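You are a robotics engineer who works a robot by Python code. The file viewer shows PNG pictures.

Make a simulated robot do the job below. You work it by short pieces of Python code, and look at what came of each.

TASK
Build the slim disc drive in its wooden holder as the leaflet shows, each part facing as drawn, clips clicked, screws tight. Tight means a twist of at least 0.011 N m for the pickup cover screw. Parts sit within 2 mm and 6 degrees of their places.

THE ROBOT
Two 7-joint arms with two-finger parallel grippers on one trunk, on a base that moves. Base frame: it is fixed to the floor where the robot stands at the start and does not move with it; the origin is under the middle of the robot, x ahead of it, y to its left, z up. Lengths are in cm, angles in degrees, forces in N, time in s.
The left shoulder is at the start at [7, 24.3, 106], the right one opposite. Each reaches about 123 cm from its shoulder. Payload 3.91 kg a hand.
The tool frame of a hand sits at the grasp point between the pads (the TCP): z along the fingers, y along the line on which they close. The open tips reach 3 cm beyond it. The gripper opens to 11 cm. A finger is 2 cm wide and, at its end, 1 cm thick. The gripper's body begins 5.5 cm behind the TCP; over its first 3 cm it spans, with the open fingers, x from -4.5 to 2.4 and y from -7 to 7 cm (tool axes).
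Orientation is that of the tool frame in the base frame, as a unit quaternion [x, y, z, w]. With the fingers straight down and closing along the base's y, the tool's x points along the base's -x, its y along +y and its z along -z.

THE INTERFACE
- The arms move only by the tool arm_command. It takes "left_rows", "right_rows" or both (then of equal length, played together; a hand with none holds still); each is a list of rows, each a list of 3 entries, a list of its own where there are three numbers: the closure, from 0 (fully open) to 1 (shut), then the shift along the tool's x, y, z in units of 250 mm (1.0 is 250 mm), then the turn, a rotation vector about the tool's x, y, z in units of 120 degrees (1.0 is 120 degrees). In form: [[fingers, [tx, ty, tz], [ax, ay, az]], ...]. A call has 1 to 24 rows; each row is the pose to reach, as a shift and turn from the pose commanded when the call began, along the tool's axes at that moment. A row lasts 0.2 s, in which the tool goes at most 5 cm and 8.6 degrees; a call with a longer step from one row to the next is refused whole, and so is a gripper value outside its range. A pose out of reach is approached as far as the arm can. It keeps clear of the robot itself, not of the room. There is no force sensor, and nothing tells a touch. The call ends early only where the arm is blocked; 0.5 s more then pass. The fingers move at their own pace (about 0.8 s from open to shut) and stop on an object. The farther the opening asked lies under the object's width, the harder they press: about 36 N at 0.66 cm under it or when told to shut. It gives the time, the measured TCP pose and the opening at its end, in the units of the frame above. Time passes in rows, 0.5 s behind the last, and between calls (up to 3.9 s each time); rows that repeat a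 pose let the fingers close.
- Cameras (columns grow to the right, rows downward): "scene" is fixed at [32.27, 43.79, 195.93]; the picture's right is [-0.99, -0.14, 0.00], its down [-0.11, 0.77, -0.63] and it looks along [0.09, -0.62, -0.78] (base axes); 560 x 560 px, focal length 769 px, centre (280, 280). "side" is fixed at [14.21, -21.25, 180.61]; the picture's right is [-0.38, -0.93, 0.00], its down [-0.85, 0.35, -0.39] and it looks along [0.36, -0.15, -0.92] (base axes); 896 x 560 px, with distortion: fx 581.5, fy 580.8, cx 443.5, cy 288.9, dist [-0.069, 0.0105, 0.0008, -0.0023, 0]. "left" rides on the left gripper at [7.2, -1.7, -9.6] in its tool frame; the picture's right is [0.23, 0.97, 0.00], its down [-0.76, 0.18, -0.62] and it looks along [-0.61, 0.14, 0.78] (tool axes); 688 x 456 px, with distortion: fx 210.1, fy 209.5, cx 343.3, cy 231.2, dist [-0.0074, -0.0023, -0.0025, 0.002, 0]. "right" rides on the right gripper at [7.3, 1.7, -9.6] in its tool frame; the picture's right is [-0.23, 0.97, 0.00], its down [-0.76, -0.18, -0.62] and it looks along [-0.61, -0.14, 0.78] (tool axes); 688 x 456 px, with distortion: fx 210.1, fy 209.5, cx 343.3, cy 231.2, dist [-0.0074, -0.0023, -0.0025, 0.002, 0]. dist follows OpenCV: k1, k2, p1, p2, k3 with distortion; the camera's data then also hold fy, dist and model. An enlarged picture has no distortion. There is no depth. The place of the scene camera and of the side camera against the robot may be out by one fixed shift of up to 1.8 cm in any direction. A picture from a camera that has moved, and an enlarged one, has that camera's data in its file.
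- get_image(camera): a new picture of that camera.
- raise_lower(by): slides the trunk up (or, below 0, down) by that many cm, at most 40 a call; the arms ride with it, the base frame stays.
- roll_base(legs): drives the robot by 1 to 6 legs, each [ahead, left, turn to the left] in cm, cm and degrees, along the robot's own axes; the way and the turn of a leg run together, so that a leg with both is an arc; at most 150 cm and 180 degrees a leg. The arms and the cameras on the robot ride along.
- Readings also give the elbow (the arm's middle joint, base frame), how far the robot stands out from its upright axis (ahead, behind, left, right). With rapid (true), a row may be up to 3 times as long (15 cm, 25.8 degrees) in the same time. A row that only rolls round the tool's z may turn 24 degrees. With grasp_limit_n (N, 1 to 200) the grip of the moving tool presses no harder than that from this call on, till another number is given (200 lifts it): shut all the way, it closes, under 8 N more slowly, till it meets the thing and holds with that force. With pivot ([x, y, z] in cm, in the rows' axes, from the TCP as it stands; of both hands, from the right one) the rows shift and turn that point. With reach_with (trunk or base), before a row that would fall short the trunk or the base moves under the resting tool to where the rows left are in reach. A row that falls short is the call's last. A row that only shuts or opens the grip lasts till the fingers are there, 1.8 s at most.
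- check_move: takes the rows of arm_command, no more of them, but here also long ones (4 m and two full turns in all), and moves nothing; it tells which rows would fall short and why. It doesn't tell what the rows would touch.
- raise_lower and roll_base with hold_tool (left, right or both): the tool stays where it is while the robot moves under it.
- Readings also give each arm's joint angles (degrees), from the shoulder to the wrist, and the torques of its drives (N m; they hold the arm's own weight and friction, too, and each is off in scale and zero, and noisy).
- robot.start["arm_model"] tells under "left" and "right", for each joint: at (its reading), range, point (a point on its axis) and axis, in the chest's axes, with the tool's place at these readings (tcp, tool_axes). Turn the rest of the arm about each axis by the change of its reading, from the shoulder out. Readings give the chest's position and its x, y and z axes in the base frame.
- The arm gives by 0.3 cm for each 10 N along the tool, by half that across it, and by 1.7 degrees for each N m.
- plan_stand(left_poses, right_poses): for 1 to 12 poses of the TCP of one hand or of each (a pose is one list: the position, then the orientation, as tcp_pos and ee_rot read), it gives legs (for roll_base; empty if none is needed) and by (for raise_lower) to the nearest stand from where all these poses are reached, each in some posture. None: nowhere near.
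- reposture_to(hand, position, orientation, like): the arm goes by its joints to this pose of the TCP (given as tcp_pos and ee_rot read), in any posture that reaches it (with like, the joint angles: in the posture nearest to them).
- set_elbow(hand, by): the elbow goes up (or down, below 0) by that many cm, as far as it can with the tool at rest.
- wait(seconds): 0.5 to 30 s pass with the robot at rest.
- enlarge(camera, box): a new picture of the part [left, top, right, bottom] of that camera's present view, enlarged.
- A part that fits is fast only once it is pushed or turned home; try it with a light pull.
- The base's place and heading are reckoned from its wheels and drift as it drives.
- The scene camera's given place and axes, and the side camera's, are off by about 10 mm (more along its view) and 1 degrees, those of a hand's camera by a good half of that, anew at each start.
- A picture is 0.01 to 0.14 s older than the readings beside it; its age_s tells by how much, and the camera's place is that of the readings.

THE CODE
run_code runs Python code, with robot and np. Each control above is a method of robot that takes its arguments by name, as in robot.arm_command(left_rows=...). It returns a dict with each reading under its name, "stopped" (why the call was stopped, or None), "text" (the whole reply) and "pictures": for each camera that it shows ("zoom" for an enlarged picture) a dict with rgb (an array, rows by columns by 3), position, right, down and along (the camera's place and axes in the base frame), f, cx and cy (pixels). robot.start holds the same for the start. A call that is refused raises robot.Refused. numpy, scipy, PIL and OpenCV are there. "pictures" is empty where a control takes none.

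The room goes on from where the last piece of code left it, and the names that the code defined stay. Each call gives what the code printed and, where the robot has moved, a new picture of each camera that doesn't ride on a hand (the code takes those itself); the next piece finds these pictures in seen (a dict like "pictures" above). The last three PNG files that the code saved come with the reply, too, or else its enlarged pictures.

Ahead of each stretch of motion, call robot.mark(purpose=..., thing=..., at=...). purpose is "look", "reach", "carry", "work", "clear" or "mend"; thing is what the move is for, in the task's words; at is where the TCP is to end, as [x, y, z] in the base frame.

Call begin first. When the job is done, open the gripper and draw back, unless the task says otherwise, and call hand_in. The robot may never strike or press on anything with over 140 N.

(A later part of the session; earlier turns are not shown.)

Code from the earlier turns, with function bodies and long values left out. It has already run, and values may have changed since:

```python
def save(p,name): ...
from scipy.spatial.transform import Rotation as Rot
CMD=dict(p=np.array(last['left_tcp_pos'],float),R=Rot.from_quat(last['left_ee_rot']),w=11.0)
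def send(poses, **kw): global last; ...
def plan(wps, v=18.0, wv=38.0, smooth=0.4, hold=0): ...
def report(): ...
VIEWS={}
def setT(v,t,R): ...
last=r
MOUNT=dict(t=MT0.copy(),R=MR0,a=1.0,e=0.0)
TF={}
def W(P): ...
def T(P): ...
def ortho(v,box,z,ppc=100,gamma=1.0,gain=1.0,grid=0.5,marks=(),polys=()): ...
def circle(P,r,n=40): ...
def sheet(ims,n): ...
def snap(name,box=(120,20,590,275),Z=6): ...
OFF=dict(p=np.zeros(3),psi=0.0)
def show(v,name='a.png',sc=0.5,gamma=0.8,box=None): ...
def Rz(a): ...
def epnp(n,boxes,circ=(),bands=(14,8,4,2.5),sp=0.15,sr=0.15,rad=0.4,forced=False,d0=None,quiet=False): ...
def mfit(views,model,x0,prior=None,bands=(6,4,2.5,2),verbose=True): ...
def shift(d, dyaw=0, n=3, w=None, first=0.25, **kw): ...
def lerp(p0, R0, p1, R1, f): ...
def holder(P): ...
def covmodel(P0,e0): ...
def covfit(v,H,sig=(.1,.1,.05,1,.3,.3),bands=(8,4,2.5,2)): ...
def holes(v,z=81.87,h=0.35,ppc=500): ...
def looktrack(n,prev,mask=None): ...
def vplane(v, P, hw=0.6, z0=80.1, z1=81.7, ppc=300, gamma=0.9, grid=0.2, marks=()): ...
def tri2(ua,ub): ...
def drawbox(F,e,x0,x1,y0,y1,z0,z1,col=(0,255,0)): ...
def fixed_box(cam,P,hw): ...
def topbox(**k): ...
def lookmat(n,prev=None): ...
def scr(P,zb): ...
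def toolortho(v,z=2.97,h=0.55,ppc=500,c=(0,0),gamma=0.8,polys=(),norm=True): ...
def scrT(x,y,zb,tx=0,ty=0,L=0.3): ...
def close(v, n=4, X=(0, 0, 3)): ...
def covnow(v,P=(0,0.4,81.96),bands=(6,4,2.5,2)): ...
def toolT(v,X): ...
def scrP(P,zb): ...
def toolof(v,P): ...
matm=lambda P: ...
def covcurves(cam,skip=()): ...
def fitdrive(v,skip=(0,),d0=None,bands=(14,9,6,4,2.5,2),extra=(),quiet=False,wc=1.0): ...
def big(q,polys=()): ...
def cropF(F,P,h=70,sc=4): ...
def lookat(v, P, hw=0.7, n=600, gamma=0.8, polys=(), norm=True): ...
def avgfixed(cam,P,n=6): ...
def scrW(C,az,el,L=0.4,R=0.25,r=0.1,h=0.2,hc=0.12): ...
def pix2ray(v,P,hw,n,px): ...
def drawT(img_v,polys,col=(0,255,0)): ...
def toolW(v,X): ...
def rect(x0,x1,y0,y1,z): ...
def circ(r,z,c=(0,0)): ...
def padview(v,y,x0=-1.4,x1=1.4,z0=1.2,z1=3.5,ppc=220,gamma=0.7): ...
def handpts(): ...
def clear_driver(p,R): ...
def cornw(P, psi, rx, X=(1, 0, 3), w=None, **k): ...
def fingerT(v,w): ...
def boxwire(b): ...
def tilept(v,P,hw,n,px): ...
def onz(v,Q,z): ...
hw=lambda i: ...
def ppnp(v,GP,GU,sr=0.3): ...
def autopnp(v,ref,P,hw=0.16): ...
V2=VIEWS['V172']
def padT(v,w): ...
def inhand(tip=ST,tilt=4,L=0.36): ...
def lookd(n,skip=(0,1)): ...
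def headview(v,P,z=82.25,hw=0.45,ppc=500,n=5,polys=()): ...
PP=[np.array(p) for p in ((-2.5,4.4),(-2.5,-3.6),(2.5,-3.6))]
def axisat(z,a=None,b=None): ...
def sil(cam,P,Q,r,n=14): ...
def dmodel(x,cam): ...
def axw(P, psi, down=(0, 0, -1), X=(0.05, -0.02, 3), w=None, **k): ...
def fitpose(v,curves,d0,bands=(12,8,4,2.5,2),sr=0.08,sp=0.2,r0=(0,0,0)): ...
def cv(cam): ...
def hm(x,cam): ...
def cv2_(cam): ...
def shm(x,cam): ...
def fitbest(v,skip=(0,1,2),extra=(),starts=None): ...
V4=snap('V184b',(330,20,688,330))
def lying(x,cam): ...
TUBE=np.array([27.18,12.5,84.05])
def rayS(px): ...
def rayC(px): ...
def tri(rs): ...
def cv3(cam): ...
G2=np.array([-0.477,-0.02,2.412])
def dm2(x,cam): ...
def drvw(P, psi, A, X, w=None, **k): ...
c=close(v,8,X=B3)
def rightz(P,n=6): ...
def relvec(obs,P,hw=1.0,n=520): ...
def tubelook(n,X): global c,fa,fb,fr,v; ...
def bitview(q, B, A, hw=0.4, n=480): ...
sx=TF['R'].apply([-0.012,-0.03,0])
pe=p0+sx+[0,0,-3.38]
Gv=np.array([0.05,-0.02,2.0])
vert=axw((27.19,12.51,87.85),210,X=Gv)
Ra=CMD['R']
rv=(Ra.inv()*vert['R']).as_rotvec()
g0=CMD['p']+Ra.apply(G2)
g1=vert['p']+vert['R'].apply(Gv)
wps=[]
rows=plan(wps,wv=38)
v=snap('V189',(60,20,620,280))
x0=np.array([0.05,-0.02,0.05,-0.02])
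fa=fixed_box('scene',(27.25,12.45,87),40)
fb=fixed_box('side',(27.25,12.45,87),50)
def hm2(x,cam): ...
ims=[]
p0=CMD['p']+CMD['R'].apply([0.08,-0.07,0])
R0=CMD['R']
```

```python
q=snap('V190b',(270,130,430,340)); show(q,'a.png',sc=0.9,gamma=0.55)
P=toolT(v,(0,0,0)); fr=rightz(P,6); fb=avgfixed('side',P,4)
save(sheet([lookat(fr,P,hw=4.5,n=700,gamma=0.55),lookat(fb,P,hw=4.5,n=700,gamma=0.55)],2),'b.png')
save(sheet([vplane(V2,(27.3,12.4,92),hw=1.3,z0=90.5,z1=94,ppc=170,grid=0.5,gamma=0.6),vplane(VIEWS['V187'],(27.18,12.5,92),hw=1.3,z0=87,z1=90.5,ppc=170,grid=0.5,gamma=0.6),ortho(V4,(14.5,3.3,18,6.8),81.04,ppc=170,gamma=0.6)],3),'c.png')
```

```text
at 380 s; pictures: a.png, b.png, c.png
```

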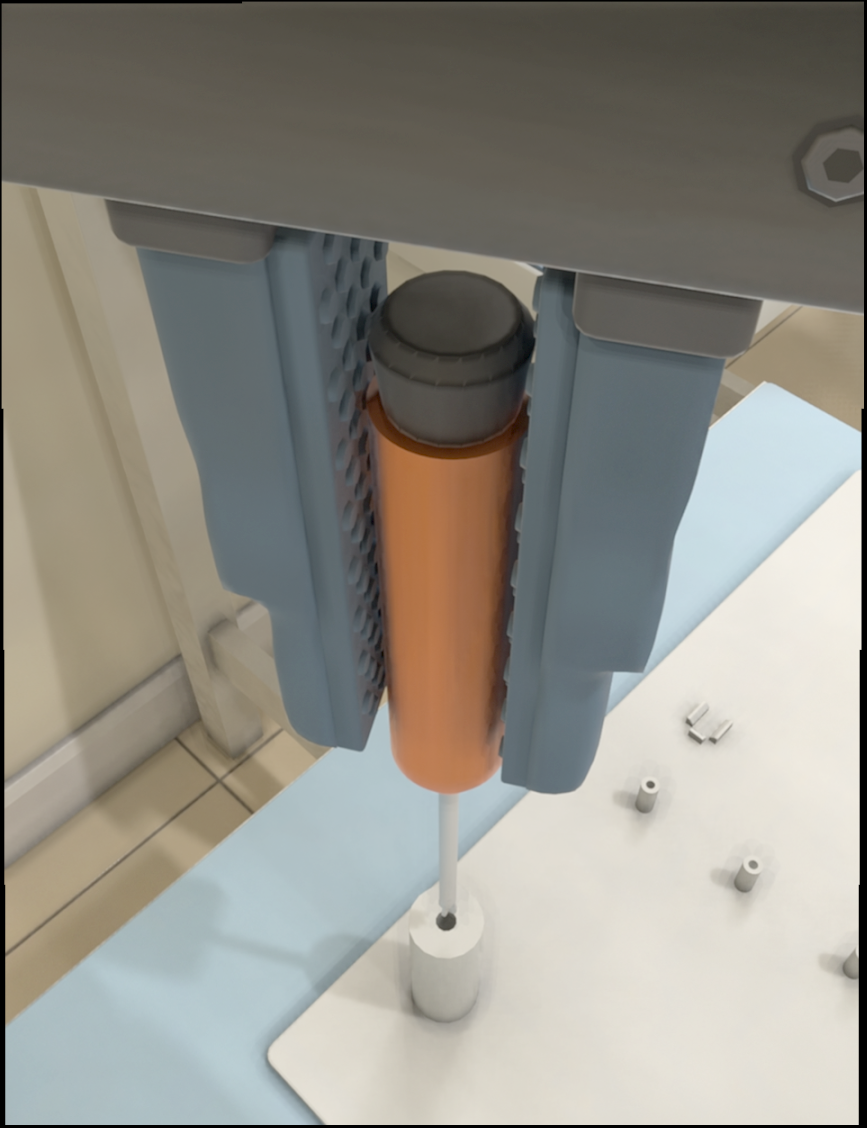

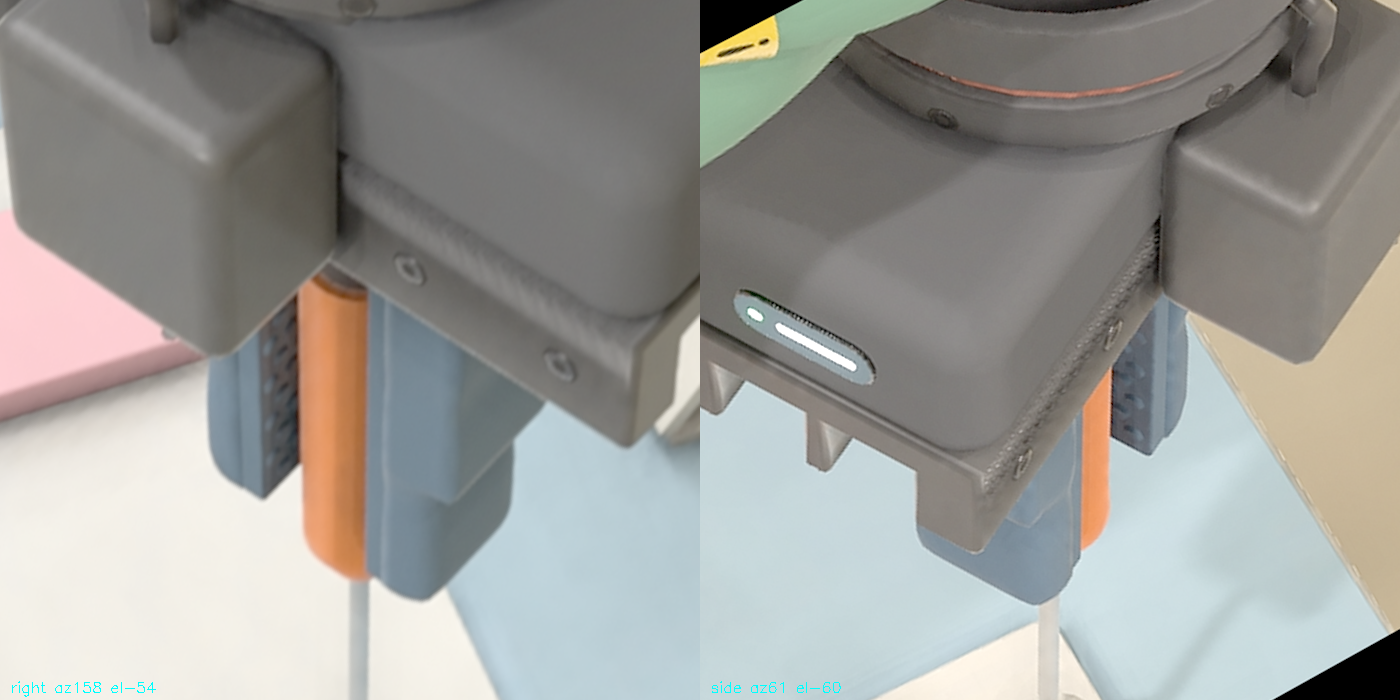

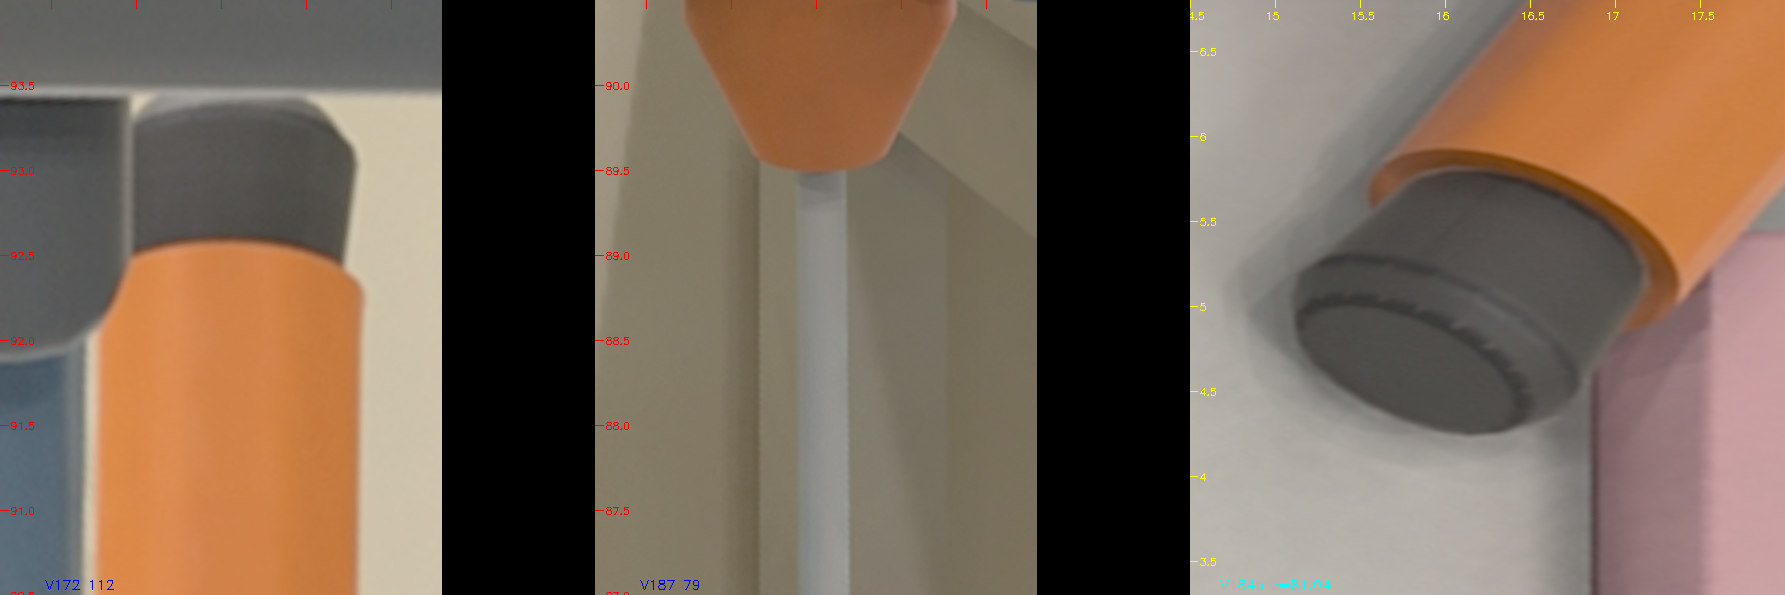

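```python
v=VIEWS['V190']; P=TUBE+[0,0,0.3]
fb=avgfixed('side',P,6); fa=avgfixed('scene',P,6); fr=rightz(P,6); c=close(v,8,X=(0.05,0,9.65))
x=relvec([(fb,(232,198),(264,307)),(fr,(328,202),(317,346)),(fa,(228,172),(259,322))],P)
tipray=toolof(c,tilept(c,P,1.0,520,(236,240))); holeray=toolof(c,tilept(c,P,1.0,520,(229,296)))
vv=snap('V190w',(60,20,620,280)); epnp('V190w',['matR','bS','bC2','bP'],[],sr=0.08,bands=(12,8,4,2.5,2))
h=onz(vv,toolT(vv,holeray),84.05); print('hole',h,'tip',h+x,'in tool',toolof(vv,h+x))
for z in (9.55,9.65,9.75):
    q=MOUNT['t']+(tipray-MOUNT['t'])*(z-MOUNT['t'][2])/(tipray[2]-MOUNT['t'][2]); print(q,toolT(vv,q))
def bitpoly(v,B,beta,h=0.135,t=0.033):
    # outline of the cross's end, blades at beta from the tool's x
    q=np.array([[h,t],[t,t],[t,h],[-t,h],[-t,t],[-h,t],[-h,-t],[-t,-t],[-t,-h],[t,-h],[t,-t],[h,-t]]); a=np.radians(beta)
    q=q@np.array([[np.cos(a),np.sin(a)],[-np.sin(a),np.cos(a)]]); return toolT(v,np.c_[q,np.zeros(12)]+B)
Bq=MOUNT['t']+(tipray-MOUNT['t'])*(9.65-MOUNT['t'][2])/(tipray[2]-MOUNT['t'][2])
save(sheet([lookat(c,toolT(c,Bq),hw=0.35,n=420,polys=[bitpoly(c,Bq,b)]) for b in (8,14,20)]+[lookat(q,h+x+o,hw=0.35,n=420,polys=[bitpoly(vv,toolof(vv,h+x+o),14)]) for q,o in ((fb,[0,0,0.08]),(fa,[0,0,0.0]),(fr,[0.1,0.15,0]))],3),'a.png')
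```

```text
rel [-0.101  0.079  0.889] [-0.004  0.006 -0.006 -0.004 -0.001 -0.001]
V190w {'matR': [0.3, 0.5, 0.5], 'bS': [0.3, 0.2, 0.2, 0.9], 'bC2': [0.5, 0.3, 0.4, 1.1], 'bP': [0.4, 0.2, 0.8, 0.5]} sd 0.02
  tip [27.137 12.579 91.442] psi -149.95 axis [-0.136 -0.343] tip-cmdtip [-0.135 -0.052  0.132] true-read [-0.039 -0.058 -0.118] [ 0.165  0.019 -0.034]
hole [27.149 12.564 84.05 ] tip [27.048 12.643 84.939] in tool [ 0.126 -0.012  9.503]
[ 0.112 -0.016  9.55 ] [27.051 12.628 84.891]
[ 0.072 -0.006  9.65 ] [27.079 12.598 84.792]
[0.032 0.003 9.75 ] [27.108 12.568 84.692]
at 380 s; pictures: a.png
```

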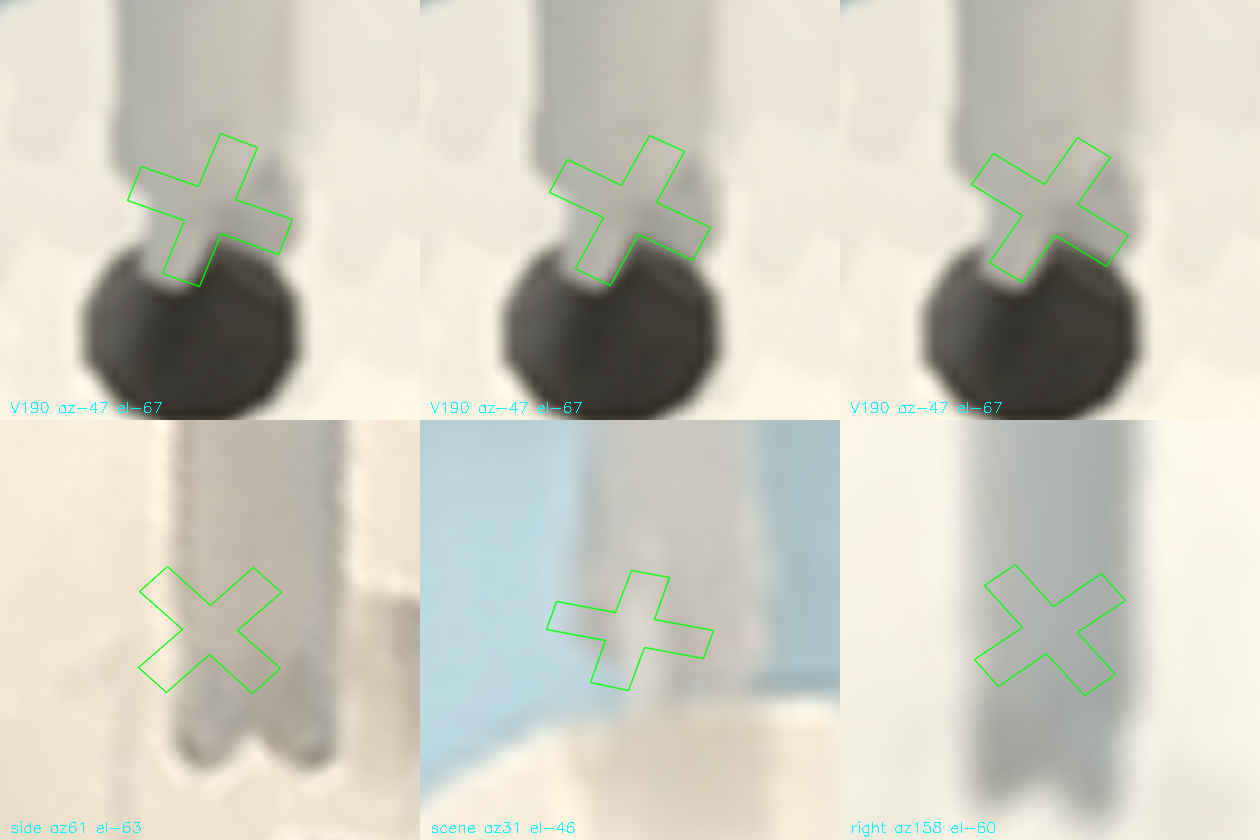

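```python
BIT=np.array([0.135,-0.014,9.52]); BETA=-14.0
def cross(P,ang,z,h=0.24,t=0.045):
    q=np.array([[h,t],[t,t],[t,h],[-t,h],[-t,t],[-h,t],[-h,-t],[-t,-t],[-t,-h],[t,-h],[t,-t],[h,-t]]); a=np.radians(ang)
    q=q@np.array([[np.cos(a),np.sin(a)],[-np.sin(a),np.cos(a)]]); return np.c_[q+np.array(P[:2]),np.full(12,z)]
V8=VIEWS['V184']
ims=[]
for P,an in zip(PP,(22,-23,-13)):
    ims.append(ortho(V8,(P[0]-0.4,P[1]-0.4,P[0]+0.4,P[1]+0.4),82.29,ppc=600,gamma=1.0,grid=0.1))
for P,an in zip(PP,(22,-23,-13)):
    ims.append(ortho(V8,(P[0]-0.4,P[1]-0.4,P[0]+0.4,P[1]+0.4),82.29,ppc=600,gamma=1.0,grid=0.1,polys=[cross(P,an,82.29)]))
save(sheet(ims,3),'a.png')
```

```text
at 380 s; pictures: a.png
```

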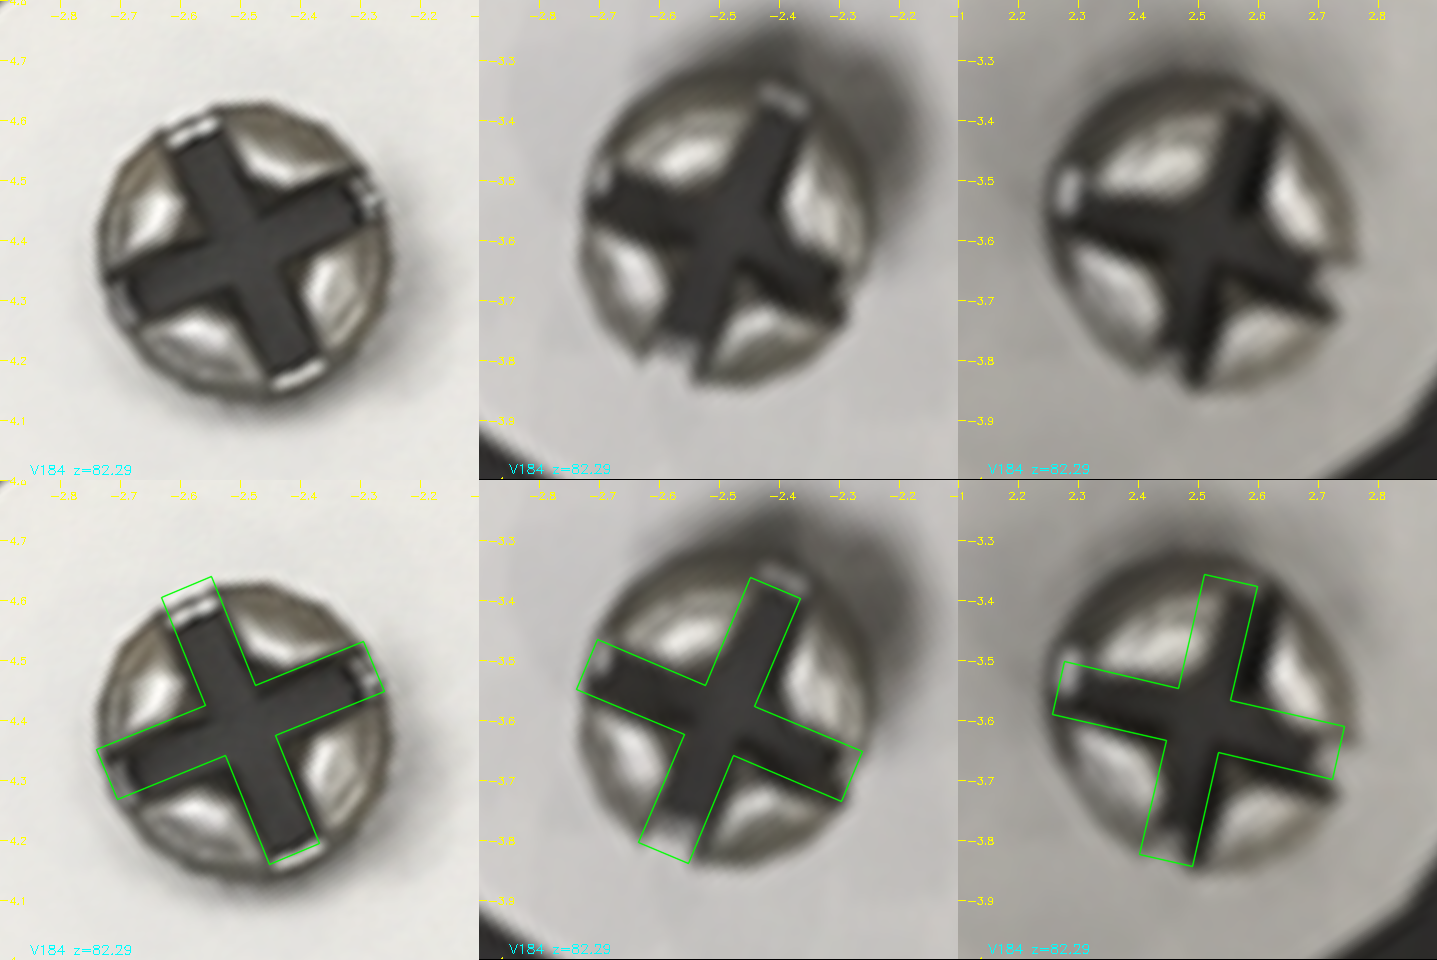

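```python
PP=[np.array(p) for p in ((-2.495,4.385),(-2.485,-3.61),(2.52,-3.61))]
OFF.update(p=np.array([-0.09,-0.12,0.16]),psi=0.0)
wps=[axw((24.5,10.9,85.1),207,X=BIT),axw((5.0,-2.0,84.3),181,X=BIT),axw((2.52,-3.61,83.4),179,X=BIT,v=10),axw((2.52,-3.61,82.62),179,X=BIT,v=4)]
rows=plan(wps,v=16,wv=40)
robot.mark(purpose='carry',thing='screwdriver, to the front right cover screw',at=list(map(float,rows[-1][0])))
send(rows); report()
def drvlook(n,k,ang=None,wide=True,N=8):
    global v,c
    v=snap(n,(100,20,600,260)); fitbest(v); c=close(v,N,X=BIT); v['close']=c
    P=np.r_[PP[k],82.35]; pl=[bitpoly(c,BIT,-BETA,t=0.038)]+([cross(PP[k],ang,82.29,t=0.052)] if ang is not None else [])
    fa=avgfixed('scene',P,5); fb=avgfixed('side',P,5); v['fa'],v['fb']=fa,fb
    save(sheet([lookat(c,P,hw=0.5,n=500),lookat(c,P,hw=0.5,n=500,polys=pl),lookat(fa,P,hw=0.7,n=500),lookat(fb,P,hw=0.7,n=500)],2),'b.png')
    print('  bit-screw',toolT(v,BIT)-np.r_[PP[k],82.31])
drvlook('V191',2,-15)
```

```text
t 382.9 tcp [ 39.23 -32.74  92.33] yaw -206.01 w 1.62 | meas-cmd [-0.014  0.029  0.35 ] rot [-0.06   0.249  0.259] | elbow [66.07, 9.89, 111.81] q [79.3, 10.3, -93.2, 119.5, -102.0, 90.5, 101.8] tq [52.64, -2.6, 26.82, 8.48, -0.37, -0.01, -0.46]
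V191 n 492 med 0.22 inl 0.91 tip [ 2.546 -3.861 89.195] psi -180.66 axis [0.132 0.024] off [-0.075 -0.235  0.215] rot [-0.069 -0.214  0.079]
  bit [ 2.549 -3.723 82.675] bit-cmd [-0.061 -0.233  0.215] true-read [-0.064 -0.2   -0.135]
  bit-screw [ 0.029 -0.113  0.365]
at 383 s; pictures: scene, side, b.png
```

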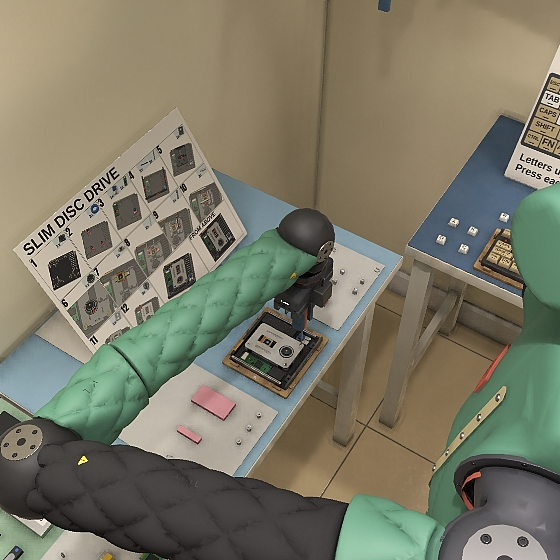

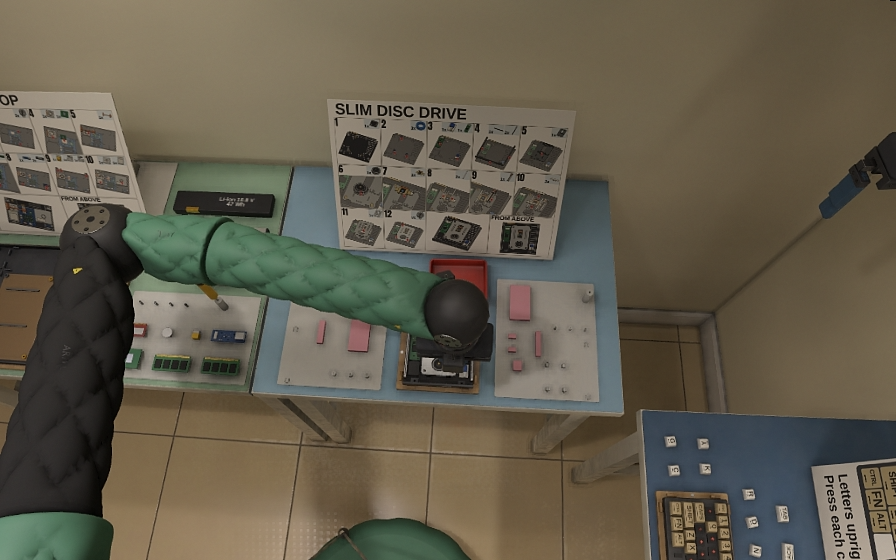

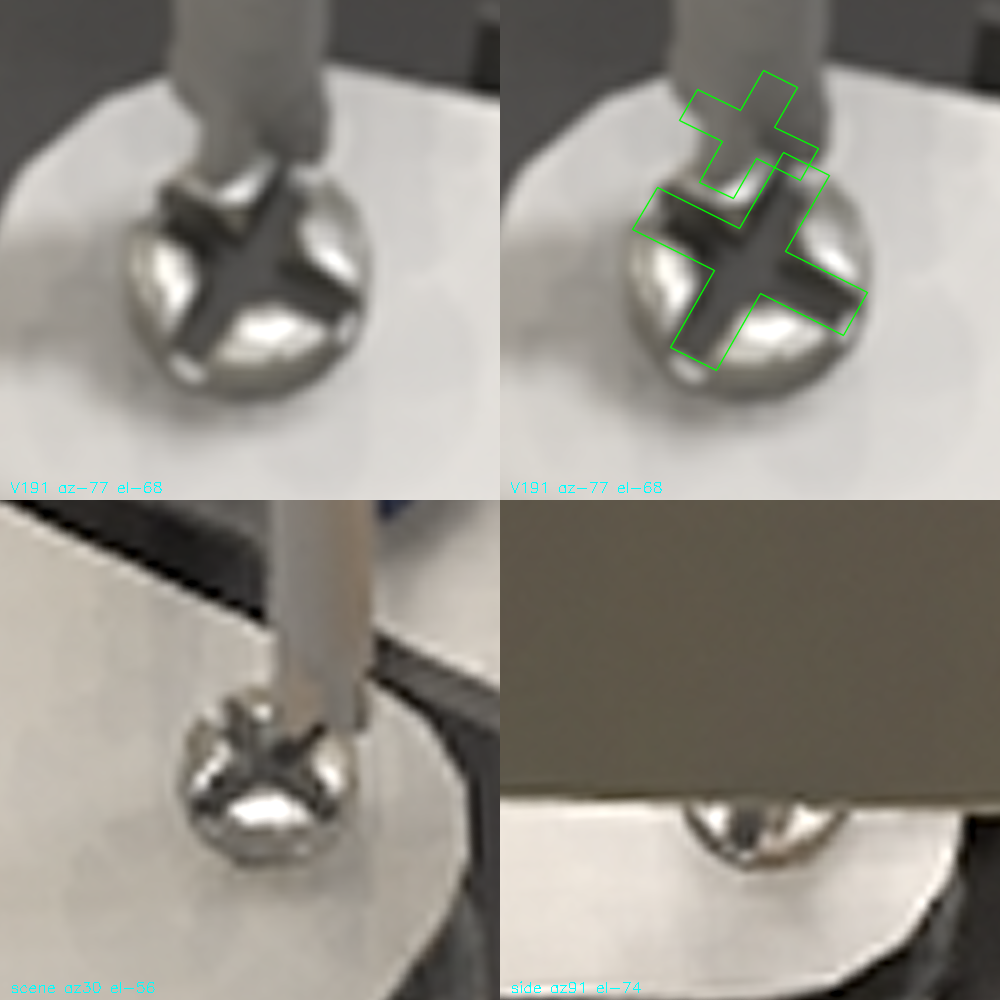

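```python
BIT=np.array([0.10,-0.012,9.55])
robot.mark(purpose='work',thing='front right cover screw',at=list(map(float,CMD['p']+[0,0,-0.48])))
shift([-0.035,0.125,-0.47],n=3,first=0.3)
drvlook('V192',2,-15)
```

```text
t 383.6 tcp [ 39.34 -32.73  92.  ] yaw -206.01 w 1.62 | meas-cmd [-0.032  0.061  0.49 ] rot [-0.06   0.249  0.259] | elbow [66.36, 10.02, 111.52] q [79.1, 10.4, -93.4, 119.3, -102.2, 90.3, 101.6] tq [49.7, -1.05, 24.67, 7.05, -0.53, 0.08, -0.41]
V192 n 490 med 0.22 inl 0.91 tip [ 2.55  -3.772 88.914] psi -180.65 axis [ 0.153 -0.039] off [-0.036 -0.271  0.404] rot [-0.061 -0.149  0.093]
  bit [ 2.557 -3.676 82.364] bit-cmd [-0.02  -0.276  0.404] true-read [-0.004 -0.206 -0.086]
  bit-screw [ 0.037 -0.066  0.054]
at 384 s; pictures: scene, side, b.png
```

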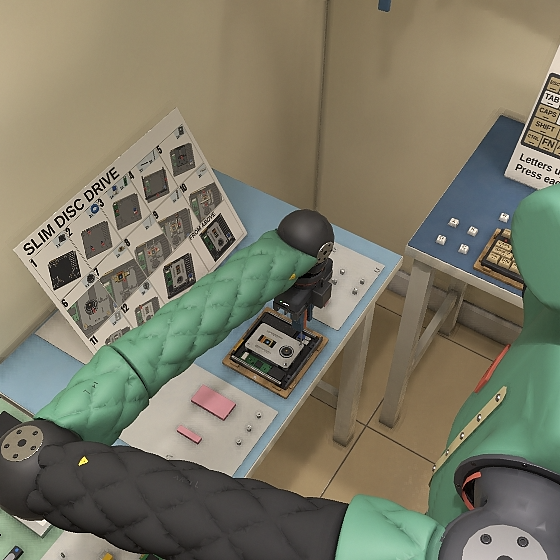

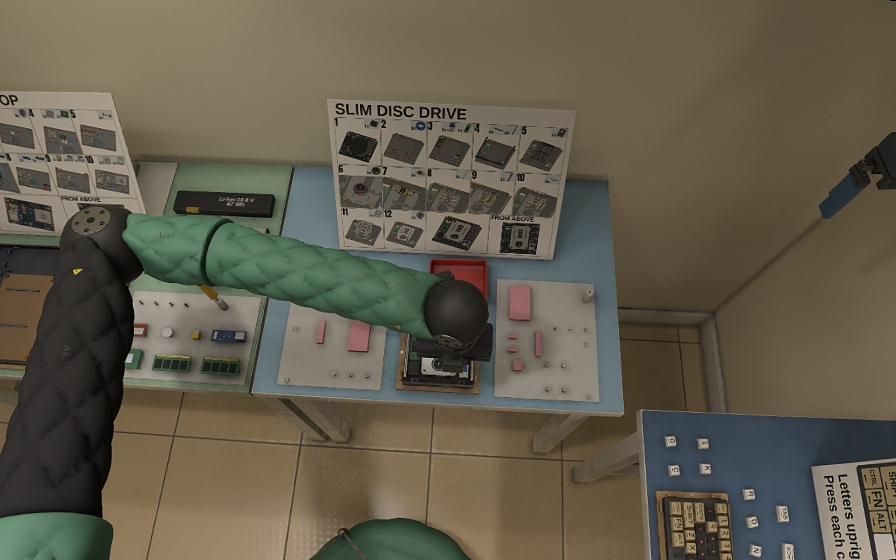

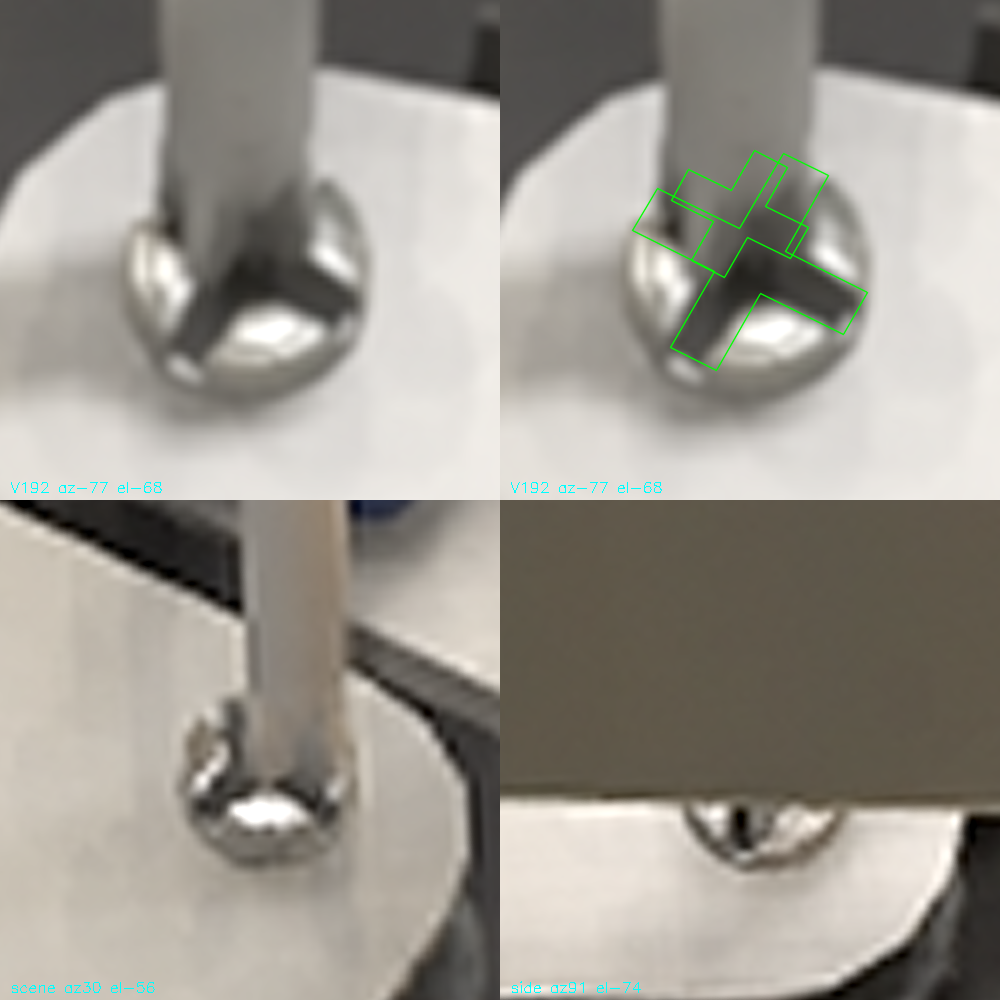

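```python
def rel(seq,**kw):
    # rows given as (dX,dY,dz[,dpsi]) from the commanded pose, turning about the bit
    p0,R0=CMD['p'].copy(),CMD['R']; b0=p0+R0.apply(BIT); rows=[]
    for s in seq:
        R=Rz(s[3])*R0 if len(s)>3 else R0; rows.append((b0+TF['R'].apply(np.array(s[:3],float))-R.apply(BIT),R,CMD['w']))
    send(rows,**kw); report()
rel([(-0.015,0.025,0.10),(-0.045,0.08,0.10),(-0.04,0.07,0.0)])
drvlook('V193',2,-15)
```

```text
t 384.4 tcp [ 39.36 -32.69  91.92] yaw -206.01 w 1.62 | meas-cmd [-0.092  0.094  0.41 ] rot [-0.145  0.387  0.259] | elbow [66.35, 10.08, 111.58] q [79.0, 10.5, -93.3, 119.3, -102.2, 90.2, 101.4] tq [49.9, -3.21, 23.33, 6.72, -0.52, 0.15, -0.27]
V193 n 484 med 0.22 inl 0.92 tip [ 2.479 -3.703 88.916] psi -180.64 axis [ 0.236 -0.113] off [-0.068 -0.273  0.406] rot [-0.018 -0.183  0.106]
  bit [ 2.495 -3.616 82.366] bit-cmd [-0.042 -0.286  0.406] true-read [-0.038 -0.134 -0.004]
  bit-screw [-0.025 -0.006  0.056]
at 385 s; pictures: scene, side, b.png
```

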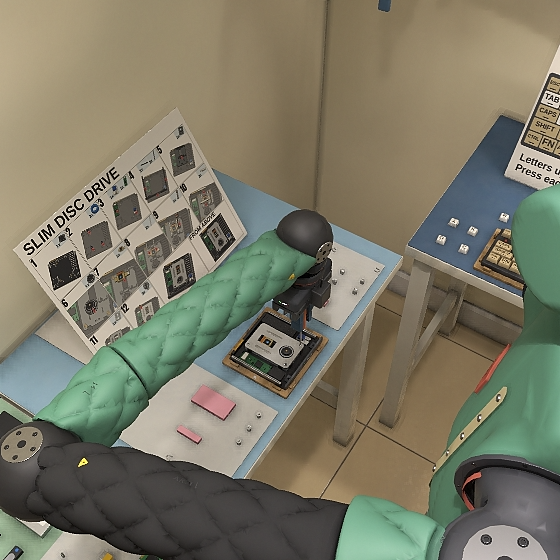

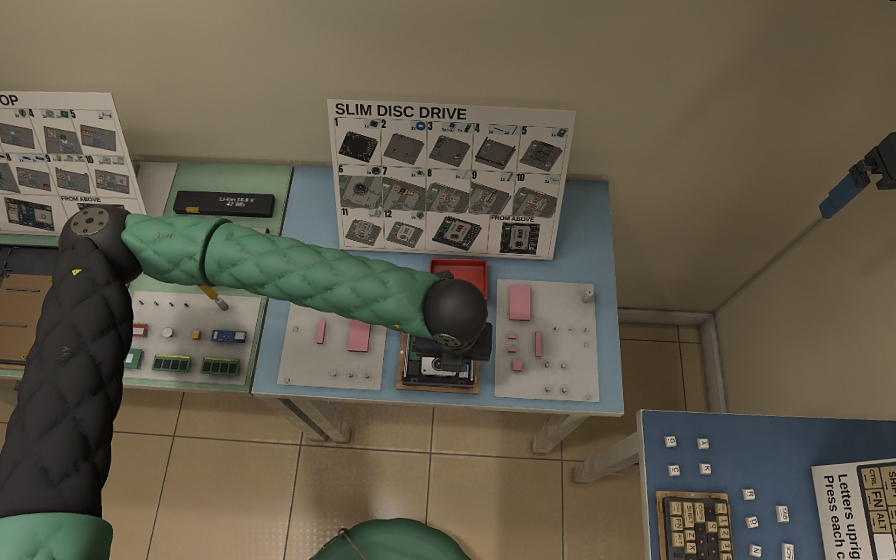

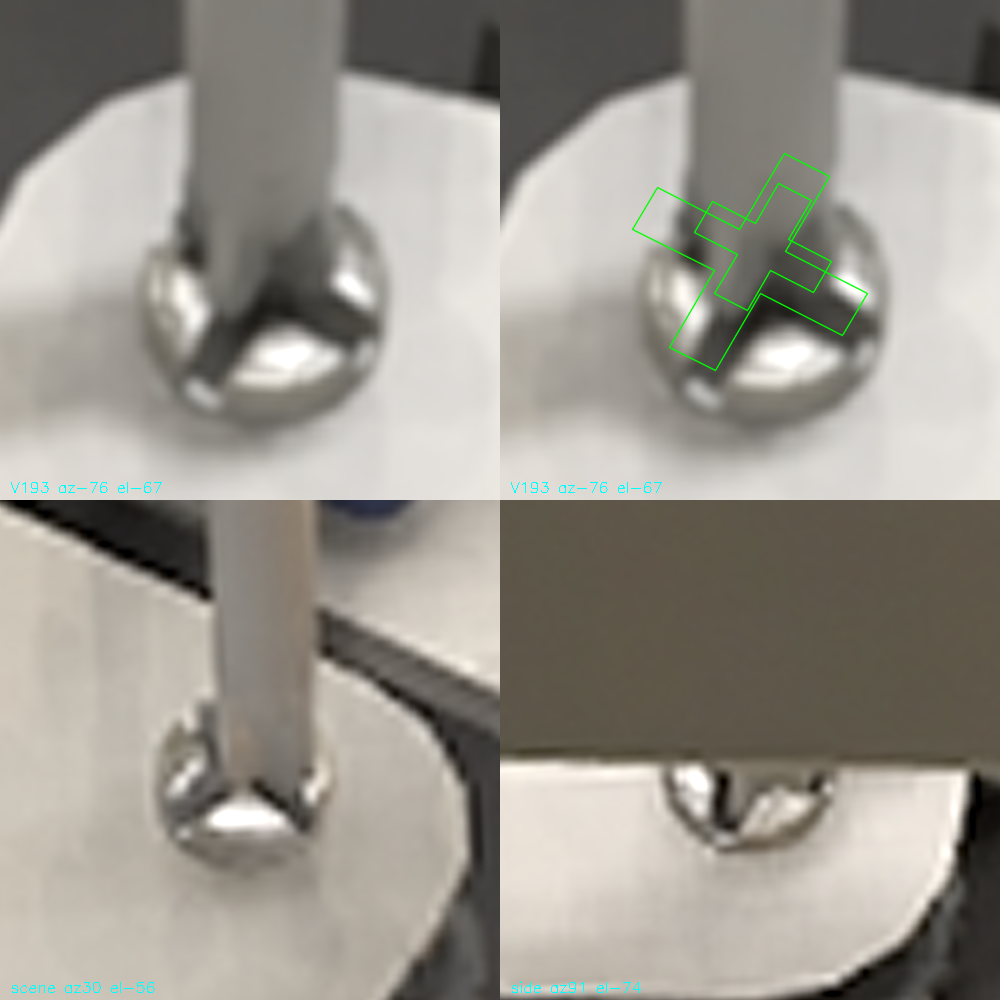

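```python
def roll(deg,step=18,**kw):
    n=int(np.ceil(abs(deg)/step)); p0,R0=CMD['p'].copy(),CMD['R']
    send([(p0,R0*Rot.from_euler('z',deg*(i+1)/n,degrees=True),CMD['w']) for i in range(n)],**kw); report()
print('cmd axis',TF['R'].inv().apply(CMD['R'].apply([0,0,1])))
roll(90,15)
OFF.update(p=np.array([-0.1,-0.2,0.35]))
drvlook('V194',2)
```

```text
cmd axis [ 0.  0. -1.]
t 386.2 tcp [ 39.35 -32.57  91.86] yaw 63.50 w 1.62 | meas-cmd [-0.102  0.214  0.35 ] rot [ 0.061 -0.097 -0.226] | elbow [66.94, 9.35, 116.23] q [84.4, 9.9, -97.9, 119.4, -99.7, 84.9, 12.3] tq [51.02, -1.45, 26.95, 6.37, -0.18, 0.5, -0.44]
V194 n 505 med 0.30 inl 0.89 tip [ 2.416 -3.653 88.742] psi 88.95 axis [-0.145  0.26 ] off [-0.131 -0.223  0.232] rot [-0.04  -0.199  0.174]
  bit [ 2.499 -3.613 82.191] bit-cmd [-0.148 -0.193  0.231] true-read [ 0.024 -0.042 -0.118]
  bit-screw [-0.021 -0.003 -0.119]
at 386 s; pictures: scene, side, b.png
```

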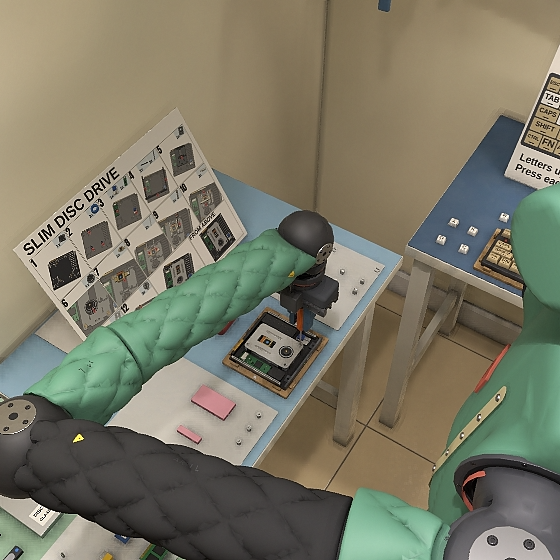

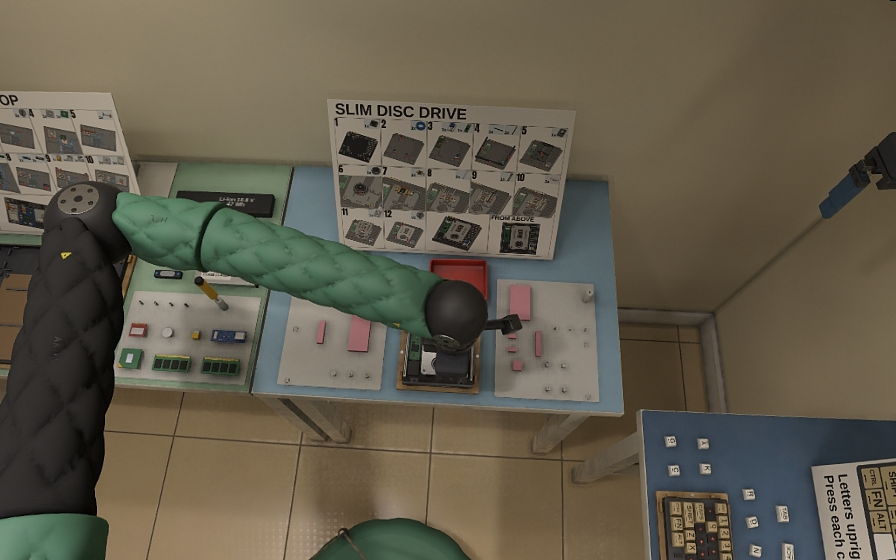

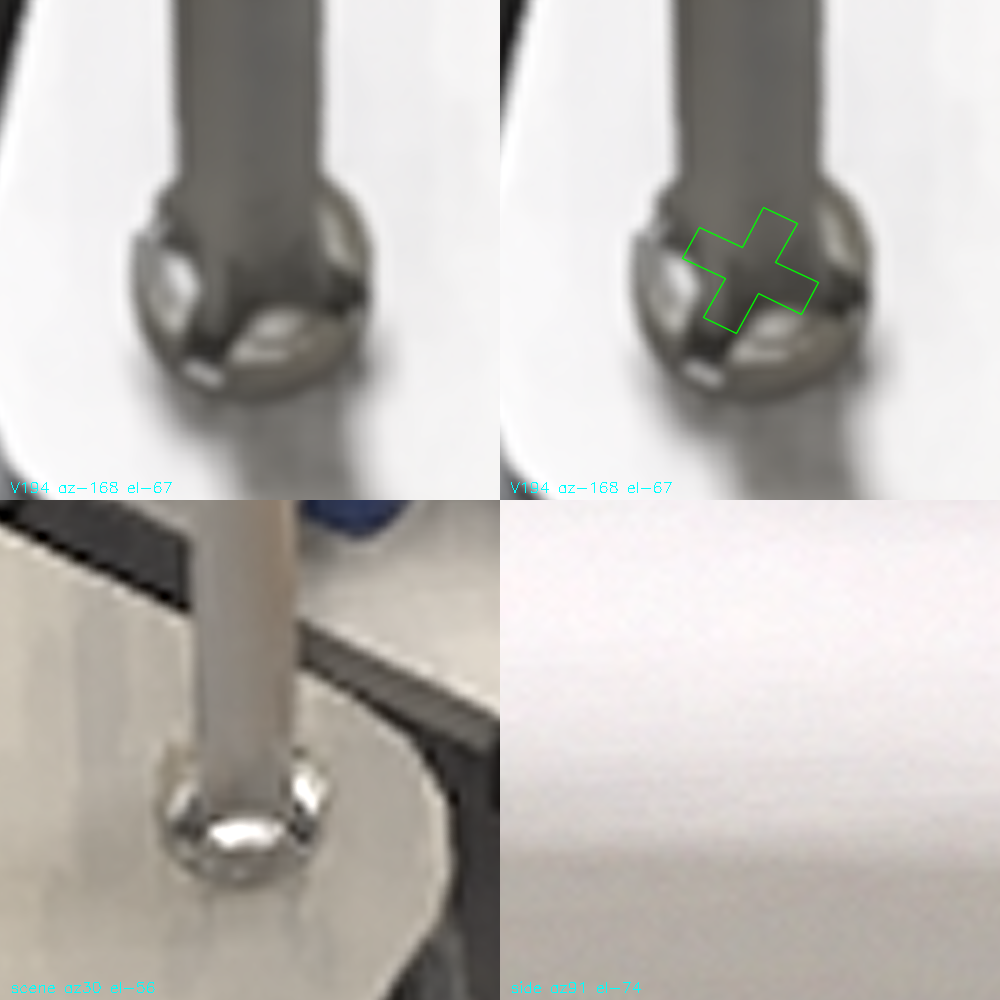

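```python
def turn(deg,dz=0,dxy=(0,0),step=18,**kw):
    n=int(np.ceil(abs(deg)/step)); R0=CMD['R']; p0=CMD['p']+TF['R'].apply([dxy[0],dxy[1],dz])
    rows=([(p0,R0*Rot.from_euler('z',np.sign(deg)*6,degrees=True),CMD['w'])] if (dz or any(dxy)) else [])
    s0=np.sign(deg)*6 if rows else 0; n=int(np.ceil(abs(deg-s0)/step))
    rows+=[(p0,R0*Rot.from_euler('z',s0+(deg-s0)*(i+1)/n,degrees=True),CMD['w']) for i in range(n)]
    send(rows,**kw); report()
turn(90,-0.15)
drvlook('V195',2)
```

```text
t 387.9 tcp [ 39.45 -32.7   91.85] yaw -26.24 w 1.62 | meas-cmd [-0.002  0.084  0.49 ] rot [0.138 0.086 0.035] | elbow [67.04, 8.35, 120.0] q [88.9, 9.1, -101.8, 119.0, -97.1, 79.9, -77.1] tq [50.24, -0.06, 23.36, 6.25, -0.8, 0.13, -0.29]
V195 n 421 med 0.33 inl 0.89 tip [ 2.531 -3.487 88.721] psi -0.70 axis [-0.186 -0.087] off [-0.016 -0.057  0.361] rot [ 0.068 -0.086  0.27 ]
  bit [ 2.52  -3.597 82.171] bit-cmd [-0.037 -0.067  0.361] true-read [ 0.064 -0.012 -0.129]
  bit-screw [ 0.     0.013 -0.139]
at 388 s; pictures: scene, side, b.png
```

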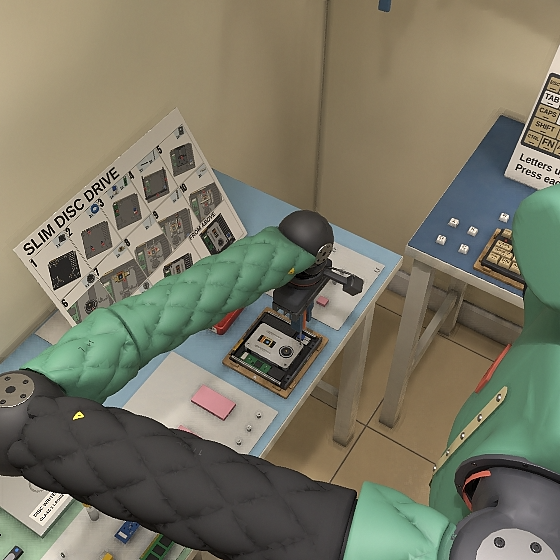

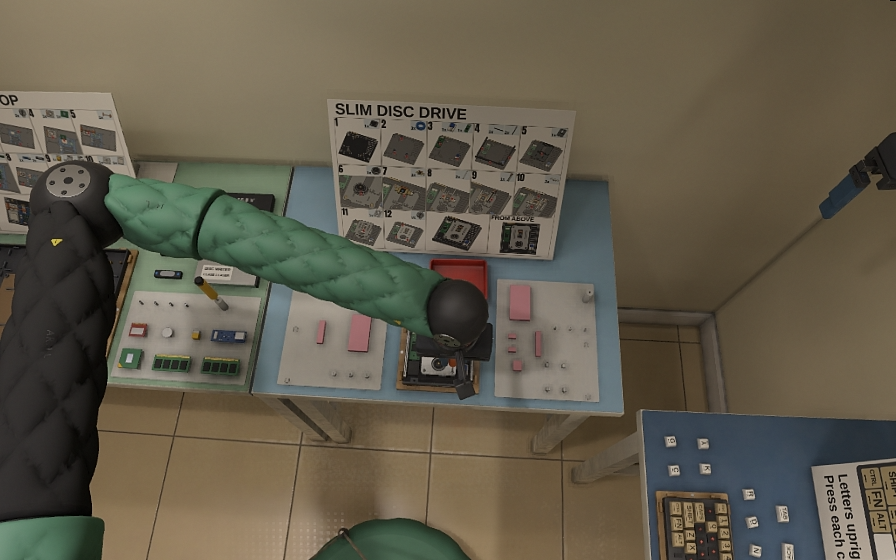

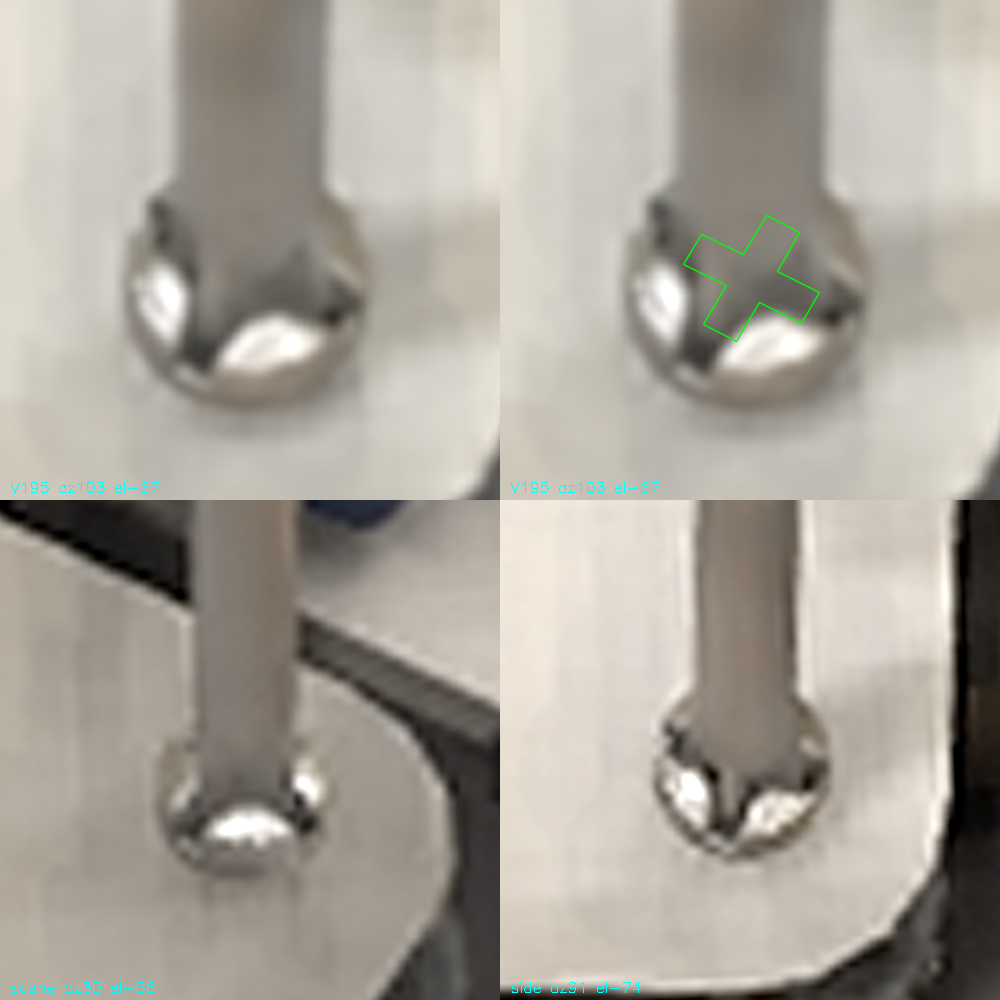

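```python
turn(82)
drvlook('V196',2)
```

```text
t 389.3 tcp [ 39.43 -32.65  91.85] yaw -108.30 w 1.62 | meas-cmd [-0.022  0.134  0.49 ] rot [-0.041  0.253 -0.025] | elbow [67.07, 8.15, 122.68] q [91.6, 8.6, -104.1, 119.2, -95.9, 76.8, -158.7] tq [48.49, 1.02, 21.68, 6.65, -0.34, 1.17, -0.35]
V196 n 508 med 0.27 inl 0.85 tip [ 2.598 -3.565 88.765] psi -82.81 axis [ 0.044 -0.254] off [ 0.051 -0.134  0.405] rot [ 0.111 -0.004  0.218]
  bit [ 2.505 -3.618 82.215] bit-cmd [ 0.056 -0.164  0.405] true-read [ 0.156 -0.046 -0.086]
  bit-screw [-0.015 -0.008 -0.095]
at 389 s; pictures: scene, side, b.png
```

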